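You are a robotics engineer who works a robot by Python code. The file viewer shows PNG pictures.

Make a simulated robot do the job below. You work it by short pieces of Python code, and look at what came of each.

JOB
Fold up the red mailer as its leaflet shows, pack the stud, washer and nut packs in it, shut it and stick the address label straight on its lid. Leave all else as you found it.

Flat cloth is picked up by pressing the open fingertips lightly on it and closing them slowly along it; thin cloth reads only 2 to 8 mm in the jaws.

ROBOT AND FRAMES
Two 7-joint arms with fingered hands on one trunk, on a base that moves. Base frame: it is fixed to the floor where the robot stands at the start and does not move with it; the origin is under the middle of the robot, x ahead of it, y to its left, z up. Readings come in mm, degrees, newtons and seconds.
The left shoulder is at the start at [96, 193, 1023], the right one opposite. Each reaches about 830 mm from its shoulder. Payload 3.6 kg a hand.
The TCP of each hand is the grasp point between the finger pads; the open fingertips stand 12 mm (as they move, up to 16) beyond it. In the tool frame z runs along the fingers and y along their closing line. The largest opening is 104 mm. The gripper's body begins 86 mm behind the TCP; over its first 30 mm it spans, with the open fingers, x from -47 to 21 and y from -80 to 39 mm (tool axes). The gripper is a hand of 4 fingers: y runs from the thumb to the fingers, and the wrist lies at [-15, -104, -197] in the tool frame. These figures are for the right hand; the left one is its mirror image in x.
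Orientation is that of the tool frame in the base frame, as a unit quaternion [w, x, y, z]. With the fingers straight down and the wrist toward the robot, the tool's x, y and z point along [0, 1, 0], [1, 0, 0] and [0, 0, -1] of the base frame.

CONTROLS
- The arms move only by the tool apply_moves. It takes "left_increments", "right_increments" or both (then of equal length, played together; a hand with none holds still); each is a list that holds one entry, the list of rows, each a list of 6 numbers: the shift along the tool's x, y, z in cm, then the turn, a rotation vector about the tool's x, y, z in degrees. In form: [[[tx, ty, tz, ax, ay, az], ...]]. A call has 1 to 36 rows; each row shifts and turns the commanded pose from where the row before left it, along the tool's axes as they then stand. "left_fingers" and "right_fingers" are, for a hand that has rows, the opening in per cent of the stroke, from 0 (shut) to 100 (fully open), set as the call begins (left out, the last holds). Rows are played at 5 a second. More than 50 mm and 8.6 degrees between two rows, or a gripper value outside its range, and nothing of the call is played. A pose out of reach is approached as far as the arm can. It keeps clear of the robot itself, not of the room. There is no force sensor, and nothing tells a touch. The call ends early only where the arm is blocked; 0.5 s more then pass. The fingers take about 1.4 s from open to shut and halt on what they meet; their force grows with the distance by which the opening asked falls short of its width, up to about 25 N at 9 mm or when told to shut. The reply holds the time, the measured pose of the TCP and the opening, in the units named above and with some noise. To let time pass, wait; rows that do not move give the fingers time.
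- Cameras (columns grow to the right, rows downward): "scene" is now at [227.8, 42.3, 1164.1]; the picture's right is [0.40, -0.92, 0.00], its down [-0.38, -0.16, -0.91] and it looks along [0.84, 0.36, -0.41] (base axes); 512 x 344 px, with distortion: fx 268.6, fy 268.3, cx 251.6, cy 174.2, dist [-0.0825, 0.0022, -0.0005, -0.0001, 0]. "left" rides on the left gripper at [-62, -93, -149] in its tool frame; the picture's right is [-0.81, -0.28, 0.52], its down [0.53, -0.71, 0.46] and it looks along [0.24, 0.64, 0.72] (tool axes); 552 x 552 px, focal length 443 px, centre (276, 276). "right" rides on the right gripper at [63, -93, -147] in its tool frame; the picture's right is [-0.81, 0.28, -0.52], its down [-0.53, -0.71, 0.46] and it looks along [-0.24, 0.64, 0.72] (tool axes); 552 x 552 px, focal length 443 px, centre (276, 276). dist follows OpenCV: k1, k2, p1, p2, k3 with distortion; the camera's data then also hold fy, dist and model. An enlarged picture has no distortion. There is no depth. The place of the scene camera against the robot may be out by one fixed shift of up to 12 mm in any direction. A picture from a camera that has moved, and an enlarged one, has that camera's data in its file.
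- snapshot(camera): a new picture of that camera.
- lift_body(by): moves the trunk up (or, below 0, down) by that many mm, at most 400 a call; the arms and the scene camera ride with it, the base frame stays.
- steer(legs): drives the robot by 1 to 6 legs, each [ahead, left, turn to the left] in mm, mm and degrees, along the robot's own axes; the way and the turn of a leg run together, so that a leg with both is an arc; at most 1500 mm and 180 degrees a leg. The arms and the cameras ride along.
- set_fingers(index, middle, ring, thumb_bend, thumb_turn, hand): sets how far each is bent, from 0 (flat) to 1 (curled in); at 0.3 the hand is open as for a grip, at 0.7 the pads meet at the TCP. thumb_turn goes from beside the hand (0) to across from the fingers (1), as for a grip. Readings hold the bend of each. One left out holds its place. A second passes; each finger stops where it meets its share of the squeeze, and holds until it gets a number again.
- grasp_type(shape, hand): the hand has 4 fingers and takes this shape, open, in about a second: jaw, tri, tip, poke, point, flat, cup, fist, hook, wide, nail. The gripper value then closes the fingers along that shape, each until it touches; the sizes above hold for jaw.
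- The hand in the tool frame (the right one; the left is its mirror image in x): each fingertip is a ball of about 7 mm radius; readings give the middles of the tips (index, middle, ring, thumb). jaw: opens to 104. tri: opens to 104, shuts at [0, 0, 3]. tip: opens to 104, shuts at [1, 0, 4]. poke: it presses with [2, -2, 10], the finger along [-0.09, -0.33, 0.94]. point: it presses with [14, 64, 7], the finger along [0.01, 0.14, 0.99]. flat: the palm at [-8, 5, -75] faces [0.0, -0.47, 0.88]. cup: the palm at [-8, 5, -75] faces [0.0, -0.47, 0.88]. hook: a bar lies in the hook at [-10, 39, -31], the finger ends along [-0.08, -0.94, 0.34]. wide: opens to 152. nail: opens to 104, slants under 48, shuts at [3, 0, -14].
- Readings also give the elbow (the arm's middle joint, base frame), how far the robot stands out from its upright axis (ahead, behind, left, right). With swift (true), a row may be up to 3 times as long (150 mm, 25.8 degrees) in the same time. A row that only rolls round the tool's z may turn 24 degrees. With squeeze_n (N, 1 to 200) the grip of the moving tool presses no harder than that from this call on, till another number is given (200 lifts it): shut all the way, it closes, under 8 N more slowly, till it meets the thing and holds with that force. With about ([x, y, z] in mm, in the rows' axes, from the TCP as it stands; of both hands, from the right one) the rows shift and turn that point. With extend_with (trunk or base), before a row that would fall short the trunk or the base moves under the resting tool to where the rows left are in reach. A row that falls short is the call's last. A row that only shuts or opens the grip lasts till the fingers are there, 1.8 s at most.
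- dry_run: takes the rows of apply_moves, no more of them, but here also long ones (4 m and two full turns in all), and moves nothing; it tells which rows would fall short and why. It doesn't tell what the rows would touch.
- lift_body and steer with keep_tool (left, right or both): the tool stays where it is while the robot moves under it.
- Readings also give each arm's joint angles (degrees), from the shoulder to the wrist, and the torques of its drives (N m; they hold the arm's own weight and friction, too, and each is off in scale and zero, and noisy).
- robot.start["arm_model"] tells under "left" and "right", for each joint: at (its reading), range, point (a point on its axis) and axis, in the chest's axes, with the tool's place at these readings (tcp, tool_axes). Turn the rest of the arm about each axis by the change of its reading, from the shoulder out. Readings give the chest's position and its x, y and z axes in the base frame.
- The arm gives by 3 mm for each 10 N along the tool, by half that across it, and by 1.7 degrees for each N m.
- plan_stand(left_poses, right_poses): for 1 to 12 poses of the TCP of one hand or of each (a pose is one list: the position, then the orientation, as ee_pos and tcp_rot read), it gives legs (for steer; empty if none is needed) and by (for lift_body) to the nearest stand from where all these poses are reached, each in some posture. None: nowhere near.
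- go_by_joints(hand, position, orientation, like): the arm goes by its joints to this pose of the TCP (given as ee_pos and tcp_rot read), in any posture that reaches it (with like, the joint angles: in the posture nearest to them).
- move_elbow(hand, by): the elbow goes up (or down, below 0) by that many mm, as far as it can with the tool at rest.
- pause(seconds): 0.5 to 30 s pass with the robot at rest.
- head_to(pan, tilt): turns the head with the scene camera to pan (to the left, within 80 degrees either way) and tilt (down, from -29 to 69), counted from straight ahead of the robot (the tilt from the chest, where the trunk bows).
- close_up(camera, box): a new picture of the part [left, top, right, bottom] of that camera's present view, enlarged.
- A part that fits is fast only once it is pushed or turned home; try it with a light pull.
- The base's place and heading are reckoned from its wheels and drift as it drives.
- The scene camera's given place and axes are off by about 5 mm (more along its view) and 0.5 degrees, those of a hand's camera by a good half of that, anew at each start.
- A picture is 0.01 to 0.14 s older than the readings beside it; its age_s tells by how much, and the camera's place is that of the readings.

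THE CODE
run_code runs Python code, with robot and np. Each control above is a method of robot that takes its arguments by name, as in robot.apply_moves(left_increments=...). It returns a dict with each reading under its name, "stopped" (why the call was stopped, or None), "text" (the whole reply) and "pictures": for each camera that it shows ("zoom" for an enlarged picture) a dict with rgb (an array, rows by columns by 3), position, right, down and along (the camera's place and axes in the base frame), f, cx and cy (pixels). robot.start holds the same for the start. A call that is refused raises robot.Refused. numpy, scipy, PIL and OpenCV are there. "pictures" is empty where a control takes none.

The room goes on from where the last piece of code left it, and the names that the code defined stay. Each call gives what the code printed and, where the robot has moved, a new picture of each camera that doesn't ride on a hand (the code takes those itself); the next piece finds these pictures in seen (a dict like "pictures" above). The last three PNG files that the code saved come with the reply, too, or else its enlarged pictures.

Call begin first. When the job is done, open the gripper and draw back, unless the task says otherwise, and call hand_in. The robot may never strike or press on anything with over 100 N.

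Request:
begin()

```text
The code runs in /workdir/runs/start0.
clock: 0.0
left_ee_pos: [344.1, 412.6, 994.7]
left_tcp_rot: [0.0, 0.707, 0.707, 0.0]
left_grip_width: 104.0
left_shape: jaw
left_bend: [0.3, 0.3, 0.3, 0.3, 0.97]
left_fingertips: [[-5.8, 57.3, 3.0], [10.7, 58.6, 3.9], [27.6, 59.9, 0.1], [-0.3, -58.8, 1.7]]
left_joint angles: [10.7, 73.4, 79.0, 126.3, 92.8, -106.4, 20.8]
left_joint torques: [2.66, 11.81, 3.81, -0.77, -0.17, 0.77, 0.11]
left_elbow: [75.7, 503.2, 968.4]
right_ee_pos: [418.3, 38.2, 1070.9]
right_tcp_rot: [0.0, 0.707, 0.707, 0.0]
right_grip_width: 103.6
right_shape: jaw
right_bend: [0.3, 0.3, 0.3, 0.3, 0.97]
right_fingertips: [[6.7, 58.0, 2.1], [-11.6, 59.0, 3.9], [-27.9, 58.9, -0.2], [-0.4, -59.7, 2.6]]
right_joint angles: [152.9, 14.3, -66.4, 110.0, -93.2, 113.0, -87.2]
right_joint torques: [12.4, 0.6, 5.05, -2.21, -0.52, 0.06, 0.06]
right_elbow: [373.0, -245.6, 1171.2]
trunk travel left (down, up): [-250.0, 286.0]
robot x, y, heading: [2.3, -2.4, 0.1]
stands out: [494.0, 292.0, 562.0, 307.0]
chest position: [80.1, -0.6, 1035.0]
chest axes: [[0.8012, 0.0, -0.5984], [0.0, 1.0, 0.0], [0.5984, 0.0, 0.8012]]
head pan, tilt: [23.4, 24.4]
at 0 s; pictures: scene
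```

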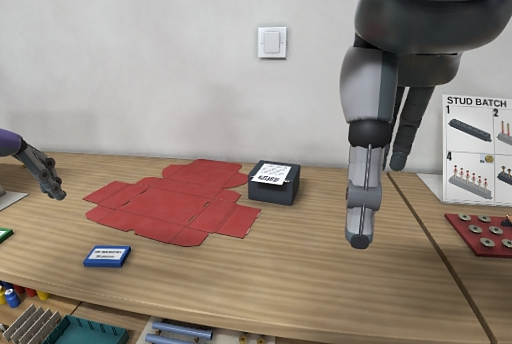

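```python
import json
s=robot.start
for k,v in s.items():
    if k not in('pictures','text'): print(k, v)
for k,v in s['pictures'].items():
    print(k,{a:b for a,b in v.items() if a!='rgb'})
from PIL import Image
r=robot.snapshot(camera='left'); Image.fromarray(r['pictures']['left']['rgb']).save('l.png')
r=robot.snapshot(camera='right'); Image.fromarray(r['pictures']['right']['rgb']).save('r.png')
print(r['text'])
```

```text
stopped None
clock 0.0
left_ee_pos [344.1, 412.6, 994.7]
left_tcp_rot [0.0, 0.707, 0.707, 0.0]
left_grip_width 104.0
left_shape jaw
left_bend [0.3, 0.3, 0.3, 0.3, 0.97]
left_fingertips [[-5.8, 57.3, 3.0], [10.7, 58.6, 3.9], [27.6, 59.9, 0.1], [-0.3, -58.8, 1.7]]
left_joint angles [10.7, 73.4, 79.0, 126.3, 92.8, -106.4, 20.8]
left_joint torques [2.66, 11.81, 3.81, -0.77, -0.17, 0.77, 0.11]
left_elbow [75.7, 503.2, 968.4]
right_ee_pos [418.3, 38.2, 1070.9]
right_tcp_rot [0.0, 0.707, 0.707, 0.0]
right_grip_width 103.6
right_shape jaw
right_bend [0.3, 0.3, 0.3, 0.3, 0.97]
right_fingertips [[6.7, 58.0, 2.1], [-11.6, 59.0, 3.9], [-27.9, 58.9, -0.2], [-0.4, -59.7, 2.6]]
right_joint angles [152.9, 14.3, -66.4, 110.0, -93.2, 113.0, -87.2]
right_joint torques [12.4, 0.6, 5.05, -2.21, -0.52, 0.06, 0.06]
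right_elbow [373.0, -245.6, 1171.2]
trunk travel left (down, up) [-250.0, 286.0]
robot x, y, heading [2.3, -2.4, 0.1]
stands out [494.0, 292.0, 562.0, 307.0]
chest position [80.1, -0.6, 1035.0]
chest axes [[0.8012, 0.0, -0.5984], [0.0, 1.0, 0.0], [0.5984, 0.0, 0.8012]]
head pan, tilt [23.4, 24.4]
arm_model {'left': {'at': [10.72, 73.39, 78.97, 126.27, 92.84, -106.42, 20.8], 'range': [[-66.0, 170.0], [-23.0, 147.0], [-147.0, 147.0], [2.0, 144.0], [-164.0, 164.0], [-115.0, 115.0], [-172.0, 172.0]], 'point': [[20.0, 124.6, 0.0], [20.0, 192.6, 0.0], [25.0, 282.3, -26.3], [37.0, 499.8, -59.6], [36.5, 495.7, 37.0], [32.4, 429.0, 221.0], [85.2, 429.0, 205.6]], 'axis': [[0.0, -1.0, 0.0], [0.9826, 0.0, 0.1859], [-0.0531, -0.9583, 0.2808], [0.9985, -0.0547, 0.0023], [0.0208, 0.3407, -0.9399], [-0.1001, -0.9347, -0.3411], [-0.9601, 0.0007, 0.2798]], 'slides': [False, False, False, False, False, False, False], 'tcp': [234.1, 413.9, 125.5], 'tool_axes': [[0.0007, 1.0, 0.0001], [0.8012, -0.0007, 0.5984], [0.5984, -0.0003, -0.8012]]}, 'right': {'at': [152.92, 14.29, -66.43, 109.97, -93.22, 113.04, -87.16], 'range': [[-66.0, 170.0], [-23.0, 147.0], [-147.0, 147.0], [2.0, 144.0], [-164.0, 164.0], [-115.0, 115.0], [-172.0, 172.0]], 'point': [[20.0, -124.6, 0.0], [20.0, -192.6, 0.0], [61.3, -215.7, 80.8], [150.3, -243.7, 280.4], [124.0, -156.9, 313.9], [47.9, 23.1, 326.8], [100.8, 23.1, 311.4]], 'axis': [[0.0, -1.0, 0.0], [0.8904, 0.0, -0.4552], [0.4412, -0.2468, 0.8628], [-0.861, -0.3875, 0.3294], [-0.3885, 0.9191, 0.0657], [-0.2793, -0.0495, -0.9589], [0.9601, 0.0, -0.2797]], 'slides': [False, False, False, False, False, False, False], 'tcp': [249.7, 38.1, 231.3], 'tool_axes': [[0.0, 1.0, 0.0001], [0.8012, -0.0001, 0.5985], [0.5985, 0.0, -0.8012]]}}
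scene {'position': array([ 227.8,   42.3, 1164.1]), 'right': array([ 0.3974, -0.9176,  0.    ]), 'down': array([-0.3793, -0.1643, -0.9106]), 'along': array([ 0.8356,  0.3619, -0.4133]), 'f': 268.6, 'cx': 251.6, 'cy': 174.2, 'fy': 268.3, 'dist': array([-0.0825,  0.0022, -0.0005, -0.0001,  0.    ]), 'model': 'radial', 'age_s': 0.112}
right {'position': array([ 326.2,  101.1, 1218.4]), 'right': array([ 0.2763, -0.8096,  0.5179]), 'down': array([-0.7131, -0.5339, -0.4544]), 'along': array([ 0.6444, -0.2437, -0.7248]), 'f': 443.3, 'cx': 276.0, 'cy': 276.0, 'age_s': 0.126}
left {'position': array([ 249.5,  351.5, 1143.7]), 'right': array([-0.2753, -0.8109, -0.5164]), 'down': array([-0.7132,  0.5324, -0.4559]), 'along': array([ 0.6447,  0.2428, -0.7249]), 'f': 443.3, 'cx': 276.0, 'cy': 276.0, 'age_s': 0.138}
taken
at 0 s; pictures: l.png, r.png
```

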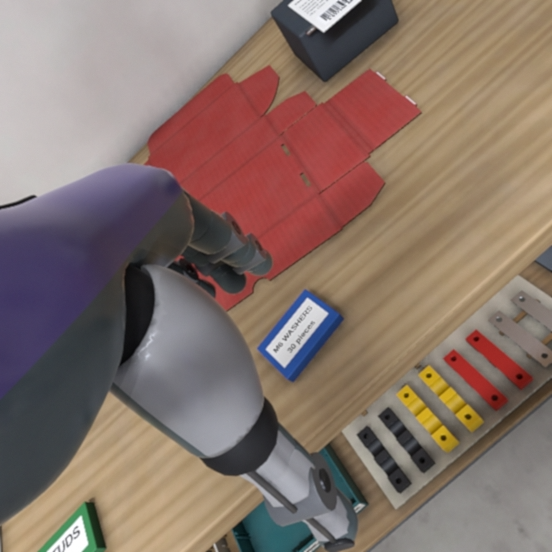

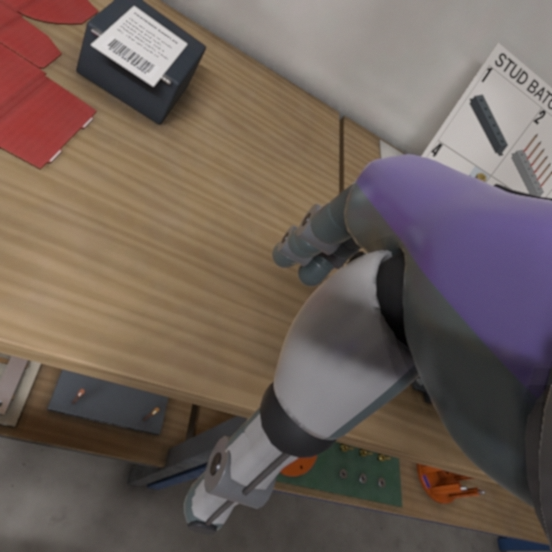

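```python
def sv(p,name):
    Image.fromarray(p['rgb']).save(name)
r=robot.head_to(pan=65,tilt=20); sv(r['pictures']['scene'],'a.png')
r=robot.head_to(pan=45,tilt=24); sv(r['pictures']['scene'],'b.png')
print(r['text'])
```

```text
Traceback (most recent call last):
  File "code2", line 3, in <module>
    r=robot.head_to(pan=65,tilt=20); sv(r['pictures']['scene'],'a.png')
                                        ~~~~~~~~~~~~~^^^^^^^^^
KeyError: 'scene'
at 1 s; pictures: scene
```

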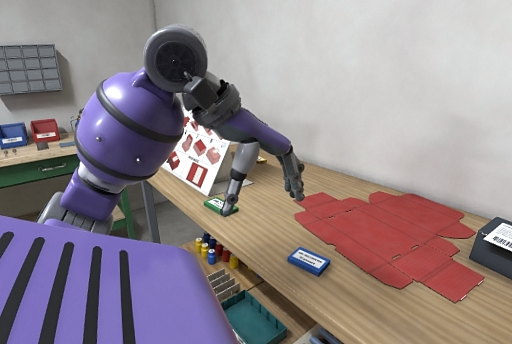

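```python
import cv2, time
from scipy.spatial.transform import Rotation as Rot
np.set_printoptions(precision=1,suppress=True,linewidth=150)
def q2R(q): return Rot.from_quat([q[1],q[2],q[3],q[0]]).as_matrix()
def R2q(R):
    q=Rot.from_matrix(R).as_quat(); return [float(q[3]),float(q[0]),float(q[1]),float(q[2])]
def snap(cam,name=None):
    p=robot.snapshot(camera=cam)['pictures'][cam]
    if name: sv(p,name)
    return p
def zoom(cam,box,name=None):
    r=robot.close_up(camera=cam,box=[int(b) for b in box]); p=r['pictures']['zoom']
    if name: sv(p,name)
    return p
def ray(p,u,v):
    fy=p.get('fy',p['f'])
    x=(u-p['cx'])/p['f']; y=(v-p['cy'])/fy
    if p.get('dist') is not None:
        K=np.array([[p['f'],0,p['cx']],[0,fy,p['cy']],[0,0,1.]])
        x,y=cv2.undistortPoints(np.array([[[u,v]]],float),K,np.array(p['dist'],float))[0,0]
    d=np.array(p['right'])*x+np.array(p['down'])*y+np.array(p['along'])
    return np.array(p['position'],float), d/np.linalg.norm(d)
def onz(p,u,v,z):
    o,d=ray(p,u,v); return o+d*(z-o[2])/d[2]
def proj(p,X):
    d=np.array(X,float)-p['position']
    x=d@p['right']/(d@p['along']); y=d@p['down']/(d@p['along'])
    if p.get('dist') is not None:
        k=p['dist']; r2=x*x+y*y; s=1+k[0]*r2+k[1]*r2*r2
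        x,y=x*s+2*k[2]*x*y+k[3]*(r2+2*x*x), y*s+k[2]*(r2+2*y*y)+2*k[3]*x*y
    return np.array([p['cx']+p['f']*x,p['cy']+p.get('fy',p['f'])*y])
def tri(*obs):
    A=np.zeros((3,3));b=np.zeros(3);rs=[]
    for p,u,v in obs:
        o,d=ray(p,u,v);M=np.eye(3)-np.outer(d,d);A+=M;b+=M@o;rs.append((o,M))
    X=np.linalg.solve(A,b)
    return X,[round(float(np.linalg.norm(M@(X-o))),1) for o,M in rs]
r=robot.pause(seconds=0.5)
print(r['text']); print(r.keys())
z=zoom('scene',[130,90,280,230],'z.png'); print(z['rgb'].shape,{a:b for a,b in z.items() if a!='rgb'})
```

```text
clock: 2.0
left_ee_pos: [344.1, 412.6, 994.8]
left_tcp_rot: [0.0, 0.707, 0.707, 0.0]
left_grip_width: 104.0
left_shape: jaw
left_bend: [0.3, 0.3, 0.3, 0.3, 0.97]
left_fingertips: [[-5.8, 57.3, 3.0], [10.7, 58.6, 3.9], [27.6, 59.9, 0.1], [-0.3, -58.8, 1.7]]
left_joint angles: [10.7, 73.4, 79.0, 126.3, 92.8, -106.4, 20.8]
left_joint torques: [2.69, 11.76, 3.84, -0.75, -0.18, 0.76, 0.11]
left_elbow: [75.7, 503.2, 968.4]
right_ee_pos: [418.3, 38.2, 1070.9]
right_tcp_rot: [0.0, 0.707, 0.707, 0.0]
right_grip_width: 103.6
right_shape: jaw
right_bend: [0.3, 0.3, 0.3, 0.3, 0.97]
right_fingertips: [[6.7, 58.0, 2.1], [-11.6, 59.0, 3.9], [-27.9, 58.9, -0.2], [-0.4, -59.7, 2.6]]
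right_joint angles: [152.9, 14.3, -66.4, 110.0, -93.2, 113.0, -87.2]
right_joint torques: [12.37, 0.7, 5.1, -2.21, -0.54, 0.06, 0.04]
right_elbow: [373.0, -245.6, 1171.2]
trunk travel left (down, up): [-250.0, 286.0]
robot x, y, heading: [2.3, -2.4, 0.1]
stands out: [494.0, 292.0, 562.0, 307.0]
chest position: [80.1, -0.6, 1035.0]
chest axes: [[0.8012, 0.0, -0.5984], [0.0, 1.0, 0.0], [0.5984, 0.0, 0.8012]]
head pan, tilt: [64.9, 20.1]
dict_keys(['stopped', 'text', 'clock', 'left_ee_pos', 'left_tcp_rot', 'left_grip_width', 'left_shape', 'left_bend', 'left_fingertips', 'left_joint angles', 'left_joint torques', 'left_elbow', 'right_ee_pos', 'right_tcp_rot', 'right_grip_width', 'right_shape', 'right_bend', 'right_fingertips', 'right_joint angles', 'right_joint torques', 'right_elbow', 'trunk travel left (down, up)', 'robot x, y, heading', 'stands out', 'chest position', 'chest axes', 'head pan, tilt', 'pictures'])
(346, 512, 3) {'position': array([ 175.8,   97.6, 1172.1]), 'right': array([ 0.9, -0.4,  0. ]), 'down': array([-0.1, -0.3, -0.9]), 'along': array([ 0.4,  0.9, -0.3]), 'f': 646.6, 'cx': 371.6, 'cy': 208.0, 'age_s': 0.13}
at 2 s; pictures: scene, z.png
```

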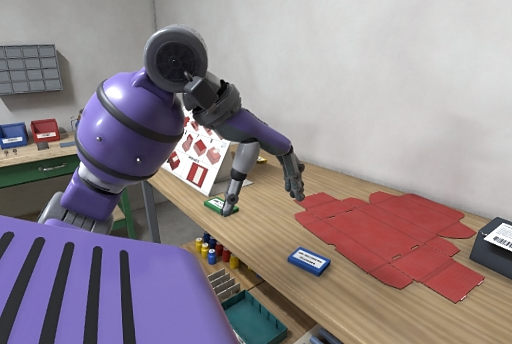

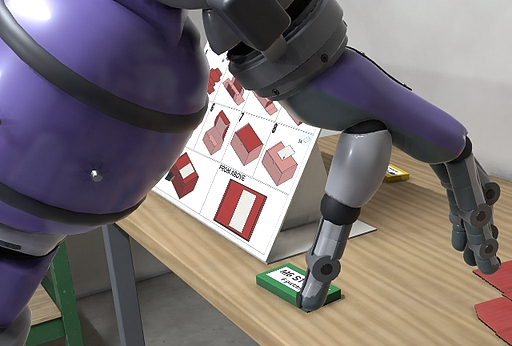

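```python
S0=s['pictures']['scene'];L0=s['pictures']['left'];R0=s['pictures']['right'];S1=seen['scene']
print(tri((L0,421,111),(R0,42,168),(S0,243,238),(S1,455,302)))
print(tri((L0,372,69),(R0,96,111),(S0,261,209),(S1,486,277)))
X,_=tri((L0,421,111),(R0,42,168),(S0,243,238),(S1,455,302))
zt=X[2]
for n,uv in dict(blue=(107,255),edge1=(0,281),edge2=(340,343),back1=(100,156),back2=(380,172),disp=(272,200)).items(): print(n,onz(S0,*uv,zt))
for n,uv in dict(green=(222,209),leaf1=(208,196),leaf0=(160,164),yellow=(262,161),edge=(150,180),edge2=(300,320)).items(): print(n,onz(S1,*uv,zt))
```

```text
(array([641.9, 246.4, 804.2]), [5.3, 2.1, 4.6, 4.8])
(array([757. , 250.8, 808.1]), [7.8, 3.8, 5.2, 6.3])
blue [483.8 466.4 804.2]
edge1 [338.8 590.8 804.2]
edge2 [484.2  19.9 804.2]
back1 [877.  974.  804.2]
back2 [1143.4  -32.3  804.2]
disp [823.5 240.8 804.2]
green [396.2 774.7 804.2]
leaf1 [384.8 880.8 804.2]
leaf0 [ 285.4 1304.1  804.2]
yellow [ 720.6 1148.9  804.2]
edge [ 224.3 1114.   804.2]
edge2 [380.9 350.6 804.2]
at 2 s; pictures: none, as the robot has not moved
```

```python
ST={}
def upd(r):
    ST.update({k:v for k,v in r.items() if k not in('pictures','text')})
    if r.get('stopped'): print('STOPPED:',r['stopped'])
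    return r
def pose(h):
    return np.array(ST[h+'_ee_pos'],float), q2R(ST[h+'_tcp_rot'])
def rows_between(p0,R0,p1,R1,step=30,astep=7,n=None):
    rv=Rot.from_matrix(R0.T@R1).as_rotvec()
    if n is None: n=int(max(1,np.ceil(np.linalg.norm(p1-p0)/step),np.ceil(np.degrees(np.linalg.norm(rv))/astep)))
    rows=[];Rc=R0.copy()
    for i in range(n):
        d=Rc.T@((p1-p0)/n)/10
        rows.append([float(x) for x in d]+[float(x) for x in np.degrees(rv/n)])
        Rc=Rc@Rot.from_rotvec(rv/n).as_matrix()
    return rows
def play(h,rows,fingers=None,**kw):
    r=None
    for i in range(0,len(rows),36):
        a={h+'_increments':[rows[i:i+36]]}
        if fingers is not None: a[h+'_fingers']=fingers
        r=upd(robot.apply_moves(**a,**kw))
        if r.get('stopped'): break
    return r
def move(h,p=None,R=None,step=30,astep=7,fingers=None,**kw):
    p0,R0=pose(h)
    p=p0 if p is None else np.array(p,float); R=R0 if R is None else R
    r=play(h,rows_between(p0,R0,p,R,step,astep),fingers,**kw)
    p2,R2=pose(h)
    print(h,'at',p2,'err',p2-p,'ang %.1f'%np.degrees(Rot.from_matrix(R.T@R2).magnitude()))
    return r
def brief():
    for k in ['clock','left_ee_pos','left_tcp_rot','left_joint angles','left_elbow','right_ee_pos','right_tcp_rot','right_joint angles','right_elbow','robot x, y, heading','stands out','chest position','trunk travel left (down, up)','head pan, tilt']: print(k,ST[k])
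upd(r)
move('right',[380,-200,1050])
move('left',[344,300,1050])
r=upd(robot.steer(legs=[[-80,0,14],[0,600,0]]))
brief()
upd(robot.head_to(pan=25,tilt=20))
```

```text
right at [ 379.6 -200.  1047.9] err [-0.4  0.  -2.1] ang 0.2
left at [ 342.8  301.3 1048.5] err [-1.2  1.3 -1.5] ang 0.2
clock 12.0
left_ee_pos [31.2, 943.5, 1049.1]
left_tcp_rot [0.001, 0.613, 0.79, -0.001]
left_joint angles [14.6, 92.7, 79.0, 133.3, 105.0, -103.3, 47.7]
left_elbow [-237.4, 1080.9, 1062.0]
right_ee_pos [190.4, 467.5, 1048.8]
right_tcp_rot [0.0, 0.613, 0.79, 0.0]
right_joint angles [150.3, 64.1, -58.9, 134.7, -80.6, 107.6, -109.6]
right_elbow [115.8, 176.2, 1102.2]
robot x, y, heading [-230.0, 569.0, 13.9]
stands out [455.0, 292.0, 570.0, 531.0]
chest position [-150.2, 586.1, 1036.6]
trunk travel left (down, up) [-251.0, 285.0]
head pan, tilt [64.9, 20.1]
at 14 s; pictures: scene
```

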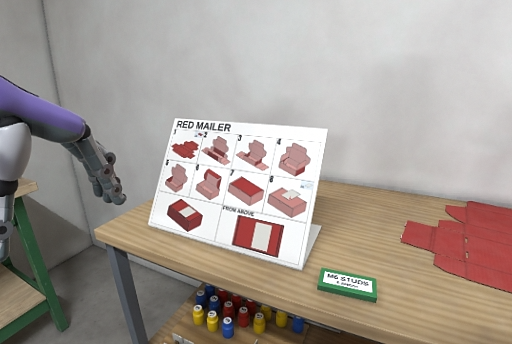

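```python
S2=seen['scene']
def zoomx(cam,box,name,k=2):
    p=zoom(cam,box); im=Image.fromarray(p['rgb']); im.resize((int(im.width*k),int(im.height*k)),Image.LANCZOS).save(name); return p
zoomx('scene',[140,110,335,275],'a.png')
zoomx('scene',[160,120,245,177],'b.png')
zoomx('scene',[230,125,320,185],'c.png')
```

```text
at 14 s; pictures: a.png, b.png, c.png
```

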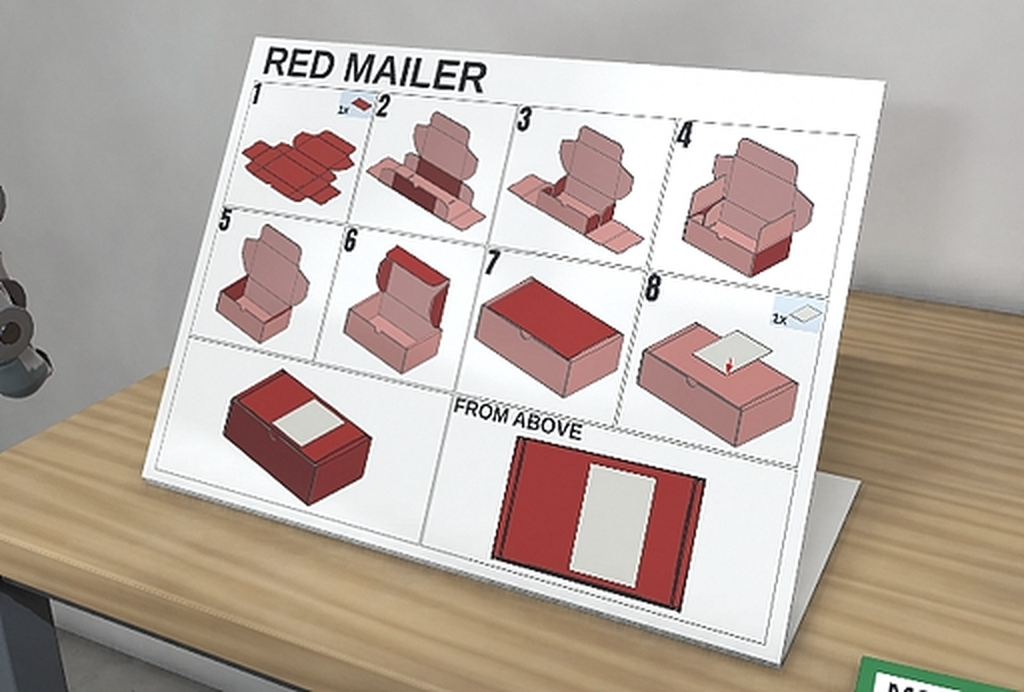

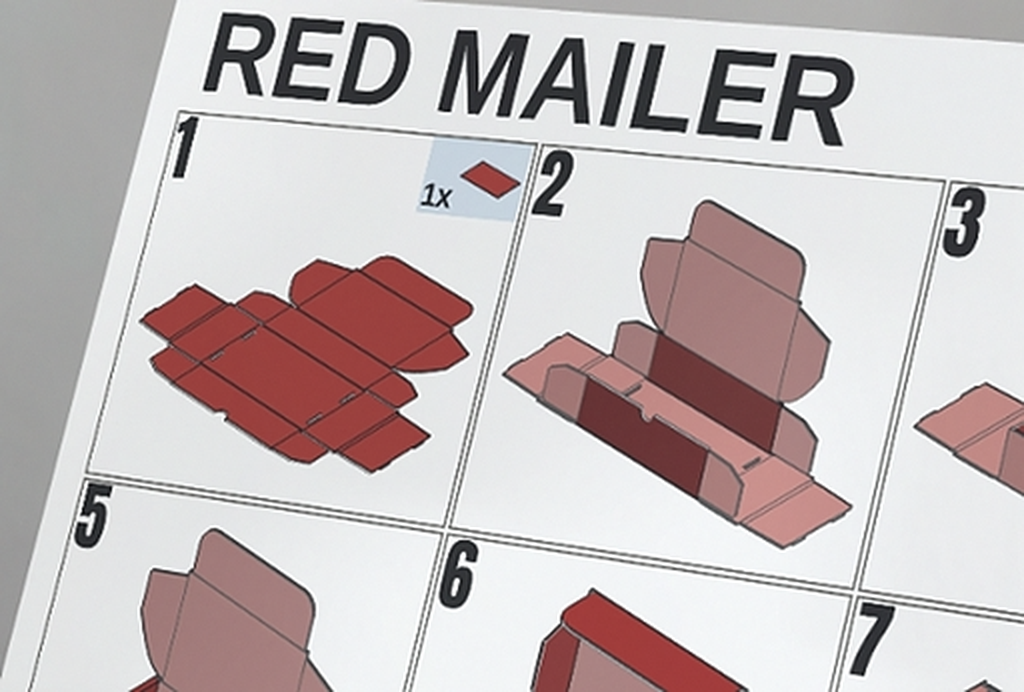

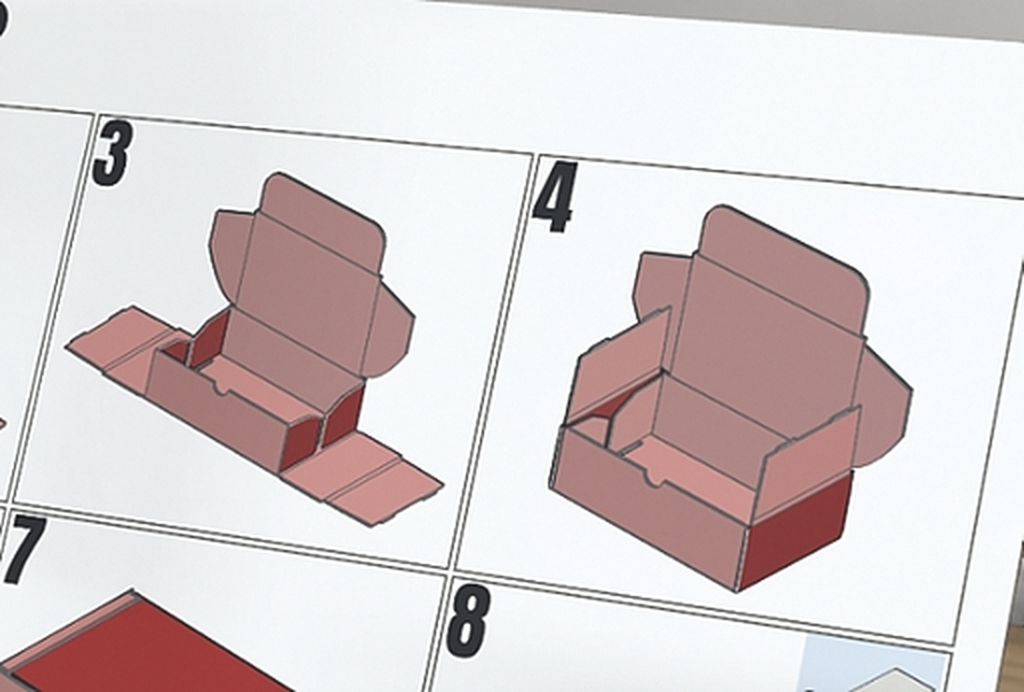

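```python
zoomx('scene',[155,158,232,205],'a.png')
zoomx('scene',[222,162,312,225],'b.png')
zoomx('scene',[150,195,310,265],'c.png')
```

```text
at 14 s; pictures: a.png, b.png, c.png
```

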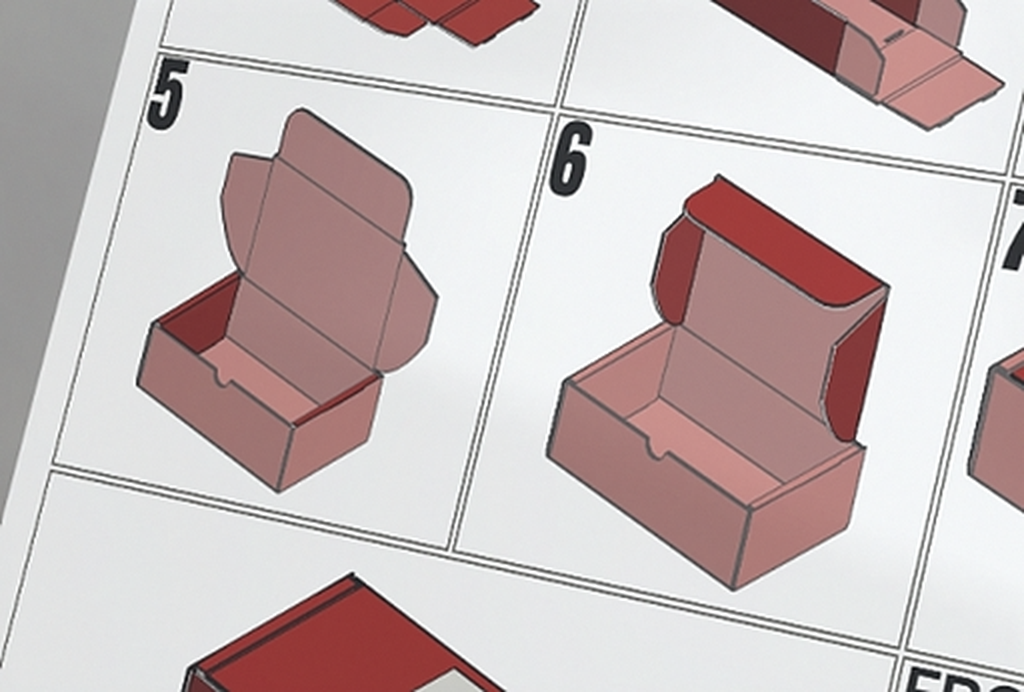

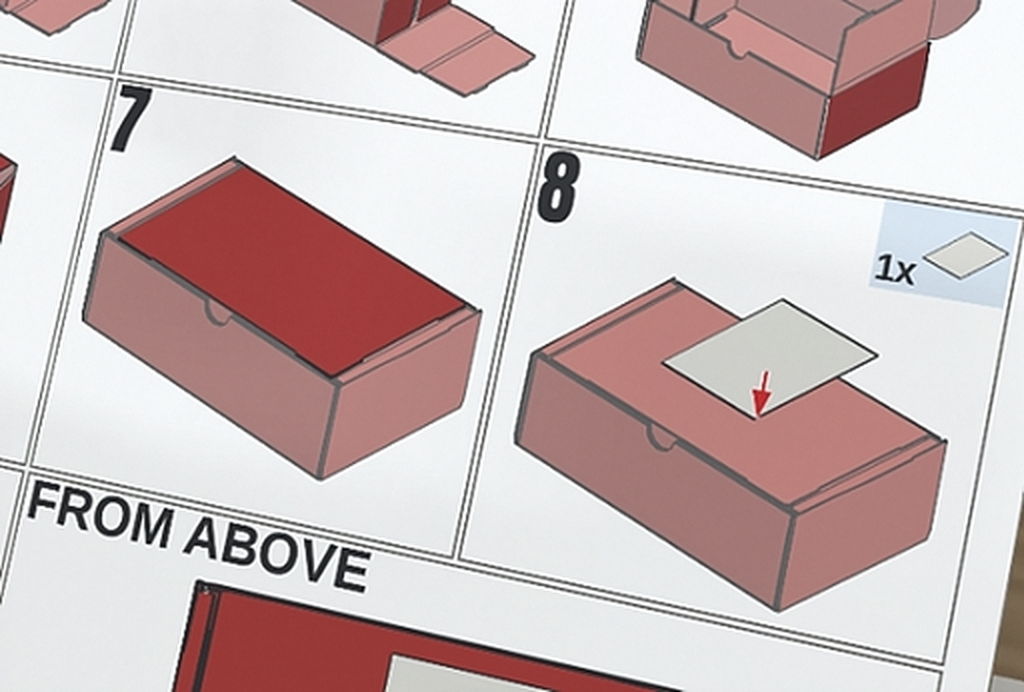

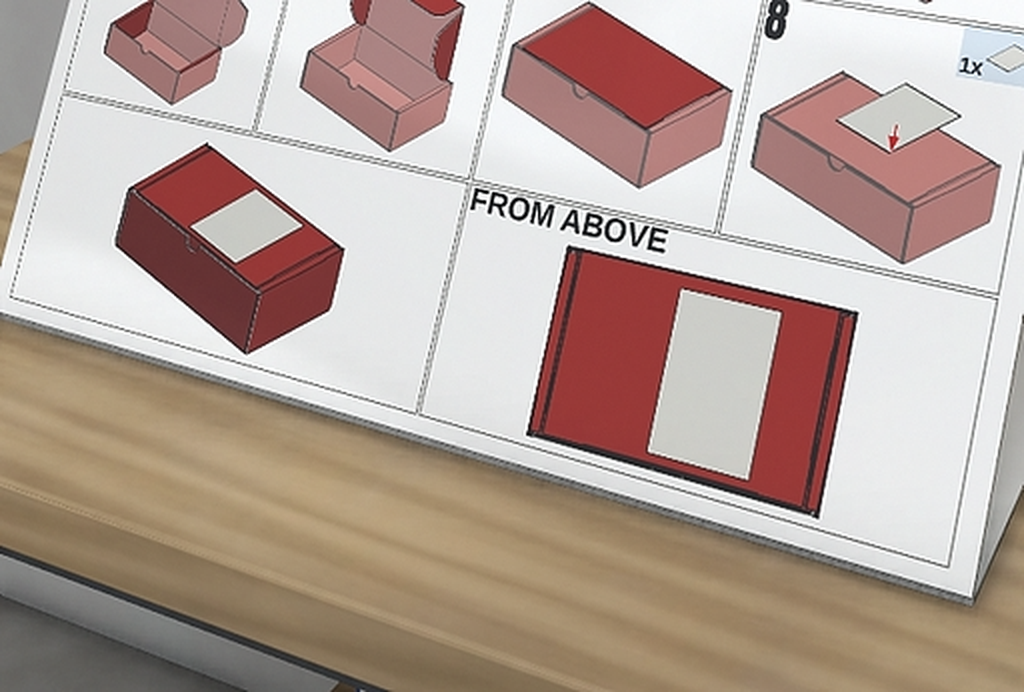

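```python
move('right',ST['right_ee_pos']+np.array([0,0,60])+np.array([0.246,-0.969,0])*120)
r=upd(robot.steer(legs=[[0,-315,0.4]]))
move('left',ST['left_ee_pos']+np.array([0,0,60])+np.array([-0.246,0.969,0])*40)
upd(robot.head_to(pan=30,tilt=20)); S3=snap('scene','a.png')
upd(robot.head_to(pan=0,tilt=25)); S4=snap('scene')
brief()
```

```text
right at [ 221.   351.3 1108.7] err [ 1.   0.5 -0.1] ang 0.0
left at [  99.5  681.1 1108.1] err [-1.1  1.3 -0.6] ang 0.2
clock 21.9
left_ee_pos [99.4, 681.3, 1108.3]
left_tcp_rot [0.0, 0.613, 0.79, 0.0]
left_joint angles [18.5, 96.6, 80.6, 118.8, 106.2, -109.9, 37.9]
left_elbow [-153.6, 776.3, 1082.1]
right_ee_pos [300.6, 48.7, 1109.7]
right_tcp_rot [0.0, 0.613, 0.79, 0.0]
right_joint angles [150.7, 75.6, -51.9, 117.1, -80.8, 114.1, -137.6]
right_elbow [146.4, -162.0, 1077.0]
robot x, y, heading [-150.7, 263.8, 14.6]
stands out [456.0, 292.0, 565.0, 561.0]
chest position [-71.9, 283.8, 1036.3]
trunk travel left (down, up) [-251.0, 285.0]
head pan, tilt [0.1, 25.0]
at 22 s; pictures: scene, a.png
```

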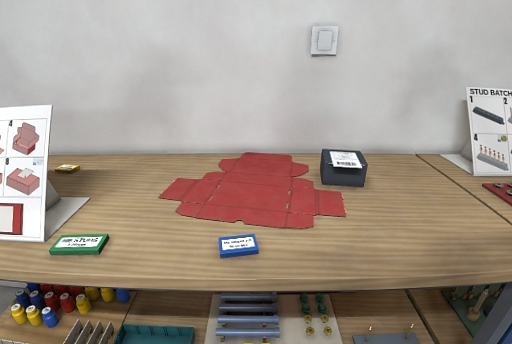

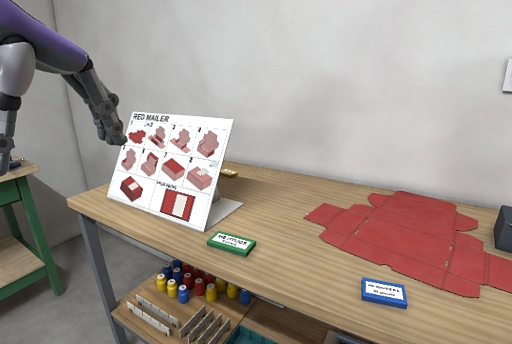

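```python
Z1=zoomx('scene',[150,130,380,260],'a.png')
Z2=zoomx('scene',[40,150,100,190],'b.png')
Z3=zoomx('scene',[305,140,380,195],'c.png')
```

```text
at 22 s; pictures: a.png, b.png, c.png
```

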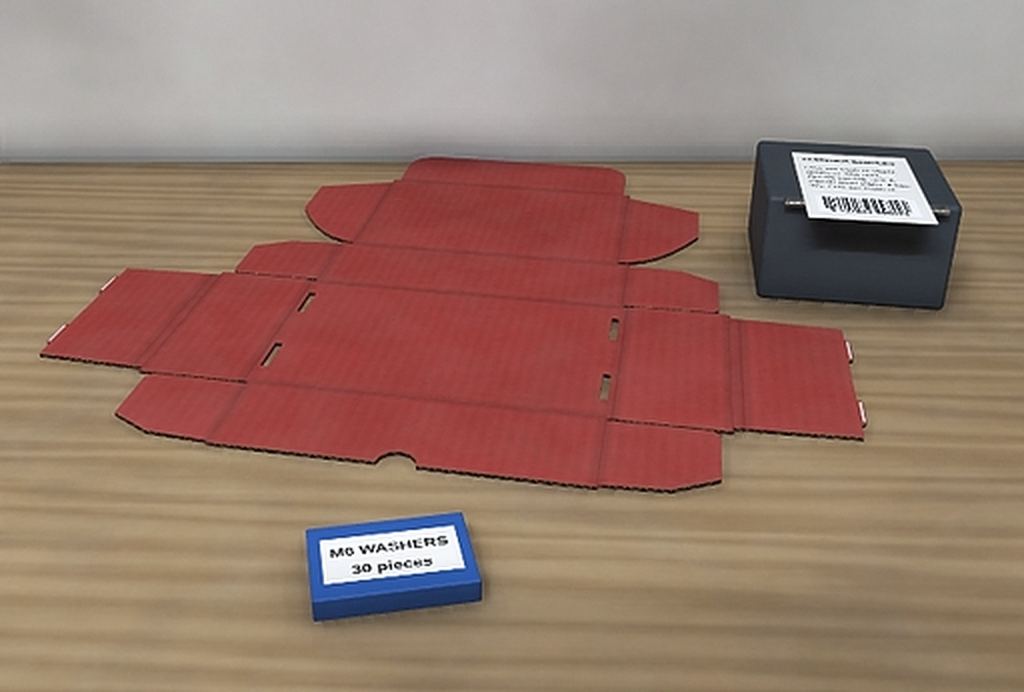

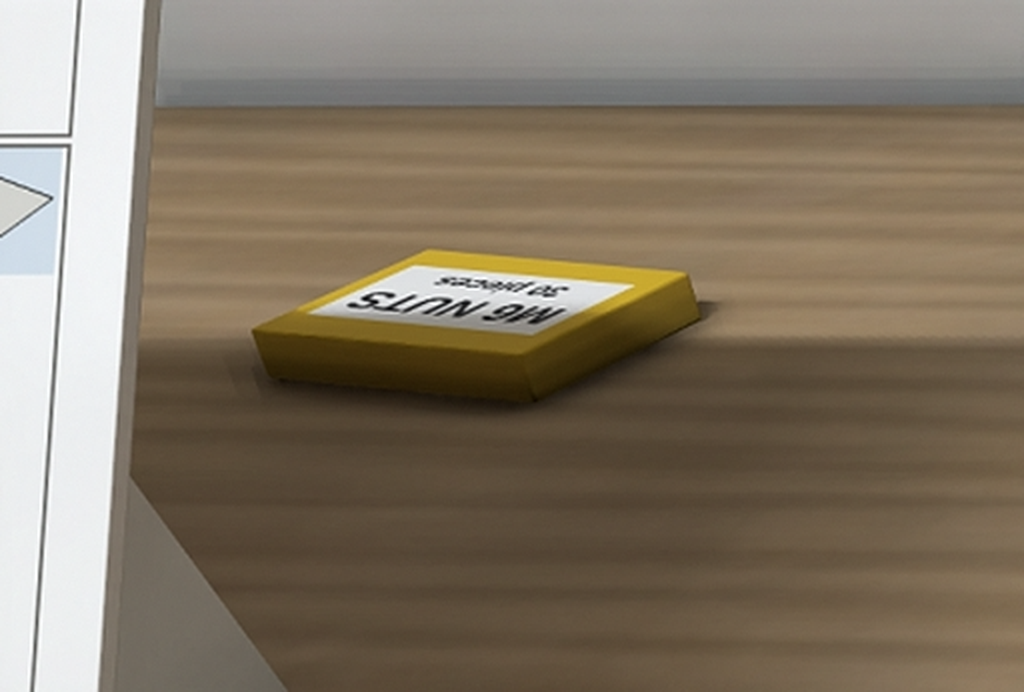

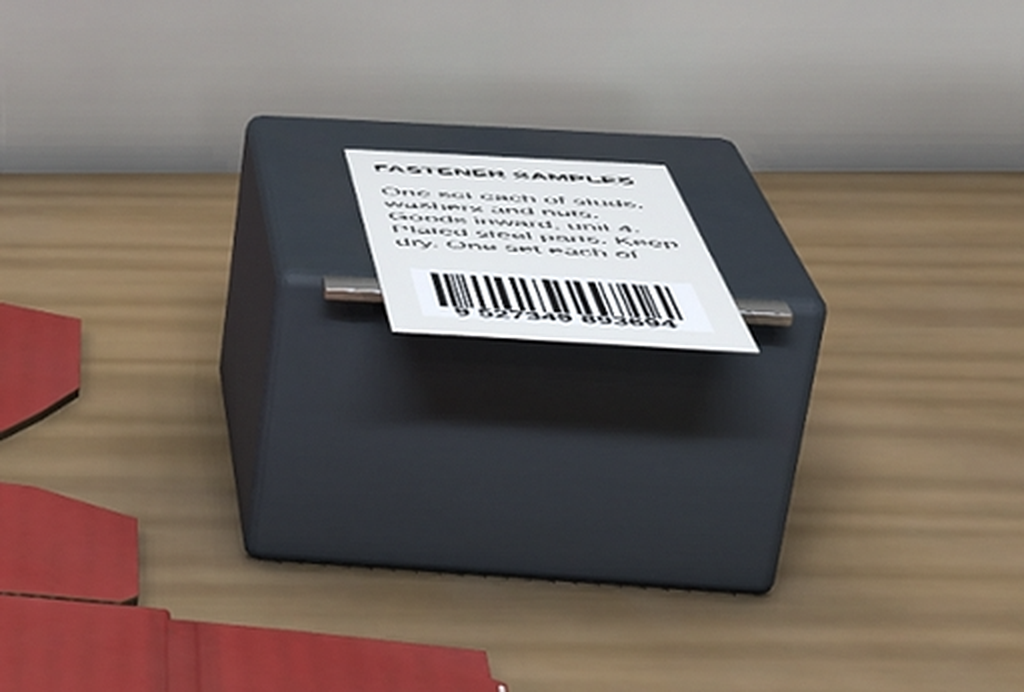

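```python
def projN(p,X):
    d=X-np.array(p['position'])
    zz=d@p['along']; x=d@p['right']/zz; y=d@p['down']/zz
    if p.get('dist') is not None:
        k=p['dist']; r2=x*x+y*y; s_=1+k[0]*r2+k[1]*r2*r2
        x,y=x*s_+2*k[2]*x*y+k[3]*(r2+2*x*x), y*s_+k[2]*(r2+2*y*y)+2*k[3]*x*y
        x=np.where(r2>2.5,1e3,x)
    x=np.where(zz<=0,1e3,x)
    return p['cx']+p['f']*x, p['cy']+p.get('fy',p['f'])*y
def Rz(a): return Rot.from_euler('z',a,degrees=True).as_matrix()
def ortho(p,O,ang,xr,yr,z,sc=2,name=None,grid=50):
    # frame: origin O(xy), x ahead at angle ang, y left. image up = +x, image left = +y
    xs=np.arange(xr[1],xr[0],-1/sc); ys=np.arange(yr[1],yr[0],-1/sc)
    XX,YY=np.meshgrid(xs,ys,indexing='ij')
    P=np.stack([XX,YY,0*XX],-1)@Rz(ang).T+np.array([O[0],O[1],z])
    u,v=projN(p,P)
    im=cv2.remap(p['rgb'],u.astype(np.float32),v.astype(np.float32),cv2.INTER_CUBIC)
    im=np.ascontiguousarray(im)
    if grid:
        ov=im.copy()
        for x in np.arange(np.ceil(xr[0]/grid)*grid,xr[1],grid):
            r_=int(round((xr[1]-x)*sc)); cv2.line(ov,(0,r_),(im.shape[1],r_),(0,255,255),1); cv2.putText(im,str(int(x)),(2,r_-2),0,0.4,(255,255,0),1);cv2.putText(ov,str(int(x)),(2,r_-2),0,0.4,(255,255,0),1)
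        for y in np.arange(np.ceil(yr[0]/grid)*grid,yr[1],grid):
            c_=int(round((yr[1]-y)*sc)); cv2.line(ov,(c_,0),(c_,im.shape[0]),(0,255,255),1); cv2.putText(im,str(int(y)),(c_+2,12),0,0.4,(255,255,0),1);cv2.putText(ov,str(int(y)),(c_+2,12),0,0.4,(255,255,0),1)
        im=cv2.addWeighted(im,0.65,ov,0.35,0)
    if name: Image.fromarray(im).save(name)
    return im
ortho(S4,(0,0),14.5,(400,1200),(-300,1100),802,sc=0.8,name='a.png',grid=100)
ortho(Z1,(0,0),14.5,(500,1080),(0,620),803,sc=1.7,name='b.png',grid=50)
print(tri((L0,421,111),(R0,42,168),(S0,243,238),(S1,455,302),(Z1,863/2,439/2)))
```

```text
(array([636.8, 244. , 809.8]), [7.4, 1.9, 4.5, 4.0, 4.9])
at 22 s; pictures: a.png, b.png
```

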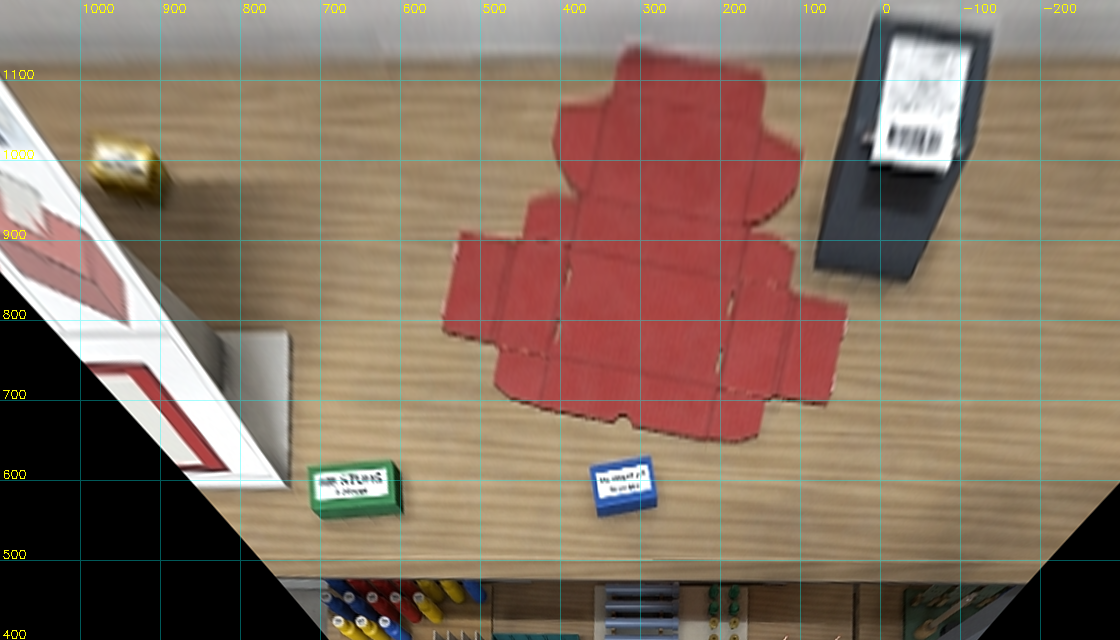

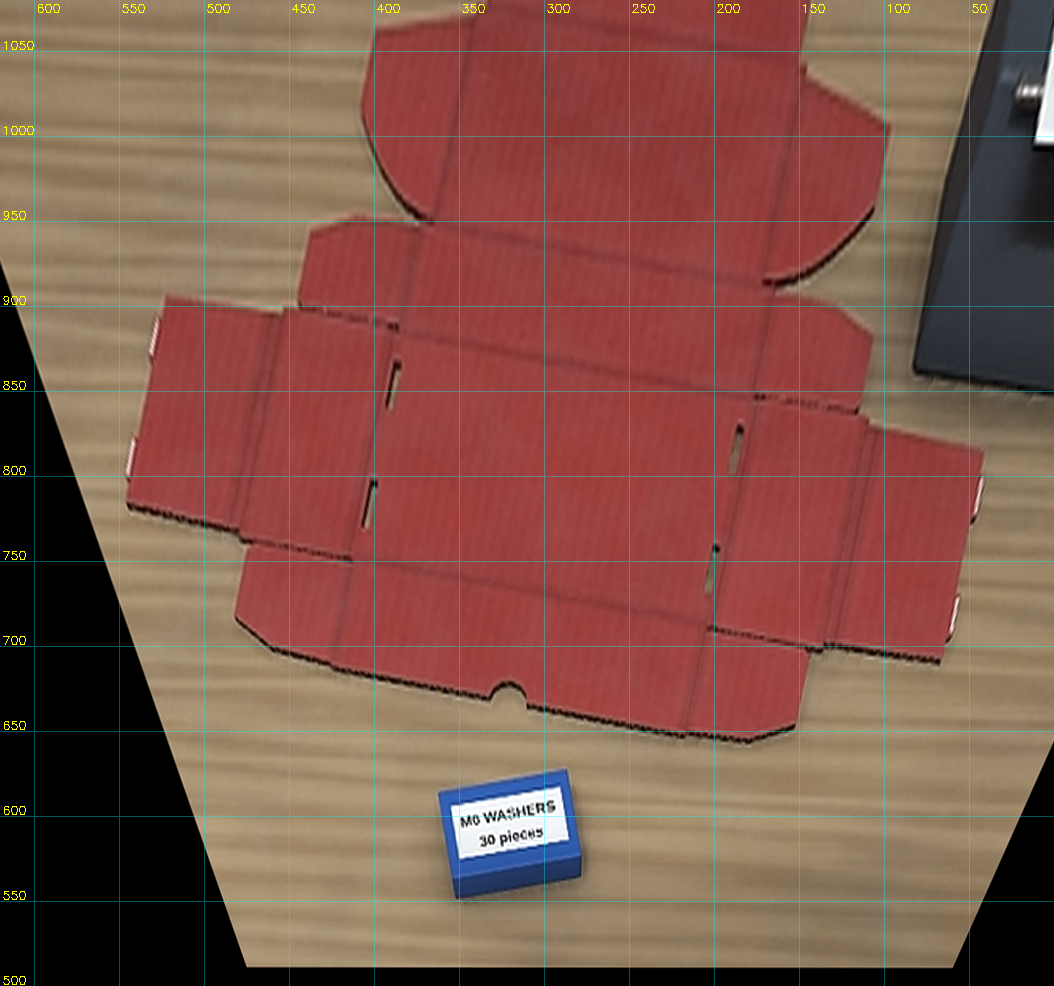

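```python
r=upd(robot.steer(legs=[[190,0,0]]))
brief()
upd(robot.head_to(pan=0,tilt=35))
S5=snap('scene')
L1=snap('left','a.png');R1=snap('right','b.png')
```

```text
clock 23.8
left_ee_pos [284.1, 727.3, 1107.7]
left_tcp_rot [0.0, 0.613, 0.79, 0.0]
left_joint angles [18.5, 96.6, 80.6, 118.8, 106.2, -109.9, 38.0]
left_elbow [25.9, 823.9, 1086.0]
right_ee_pos [482.4, 96.6, 1107.5]
right_tcp_rot [0.0, 0.613, 0.79, 0.0]
right_joint angles [150.7, 75.6, -51.9, 117.1, -80.8, 114.1, -137.6]
right_elbow [331.9, -119.1, 1081.0]
robot x, y, heading [34.0, 314.9, 14.6]
stands out [457.0, 291.0, 565.0, 561.0]
chest position [112.5, 330.8, 1036.0]
trunk travel left (down, up) [-251.0, 285.0]
head pan, tilt [0.0, 25.0]
at 25 s; pictures: scene, a.png, b.png
```

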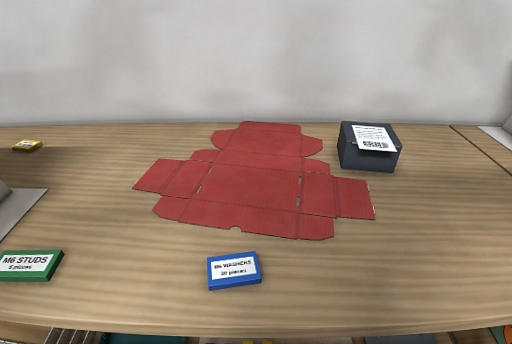

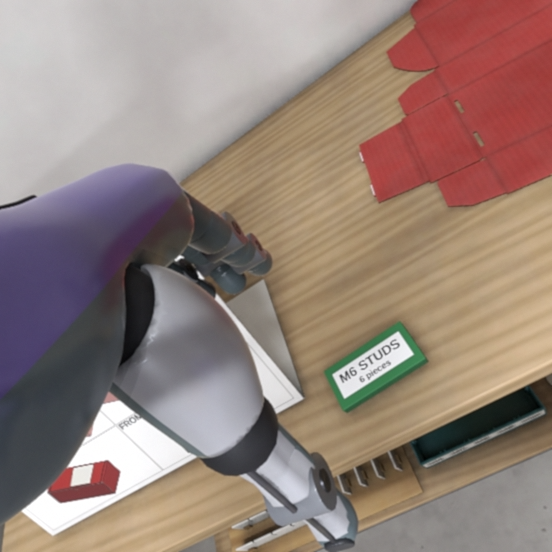

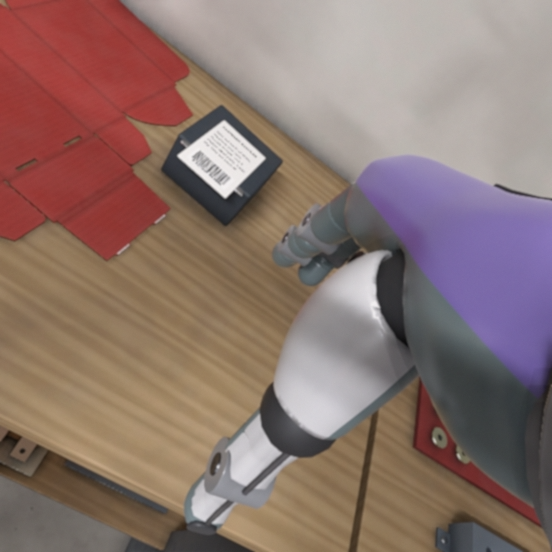

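```python
Za=zoomx('scene',[120,110,390,250],'a.png')
Zl=zoomx('left',[340,0,552,212],'b.png',k=1.8)
Zr=zoomx('right',[0,50,220,270],'c.png',k=1.8)
print(Za['rgb'].shape,Zl['rgb'].shape,Zr['rgb'].shape)
```

```text
(346, 512, 3) (552, 552, 3) (552, 552, 3)
at 25 s; pictures: a.png, b.png, c.png
```

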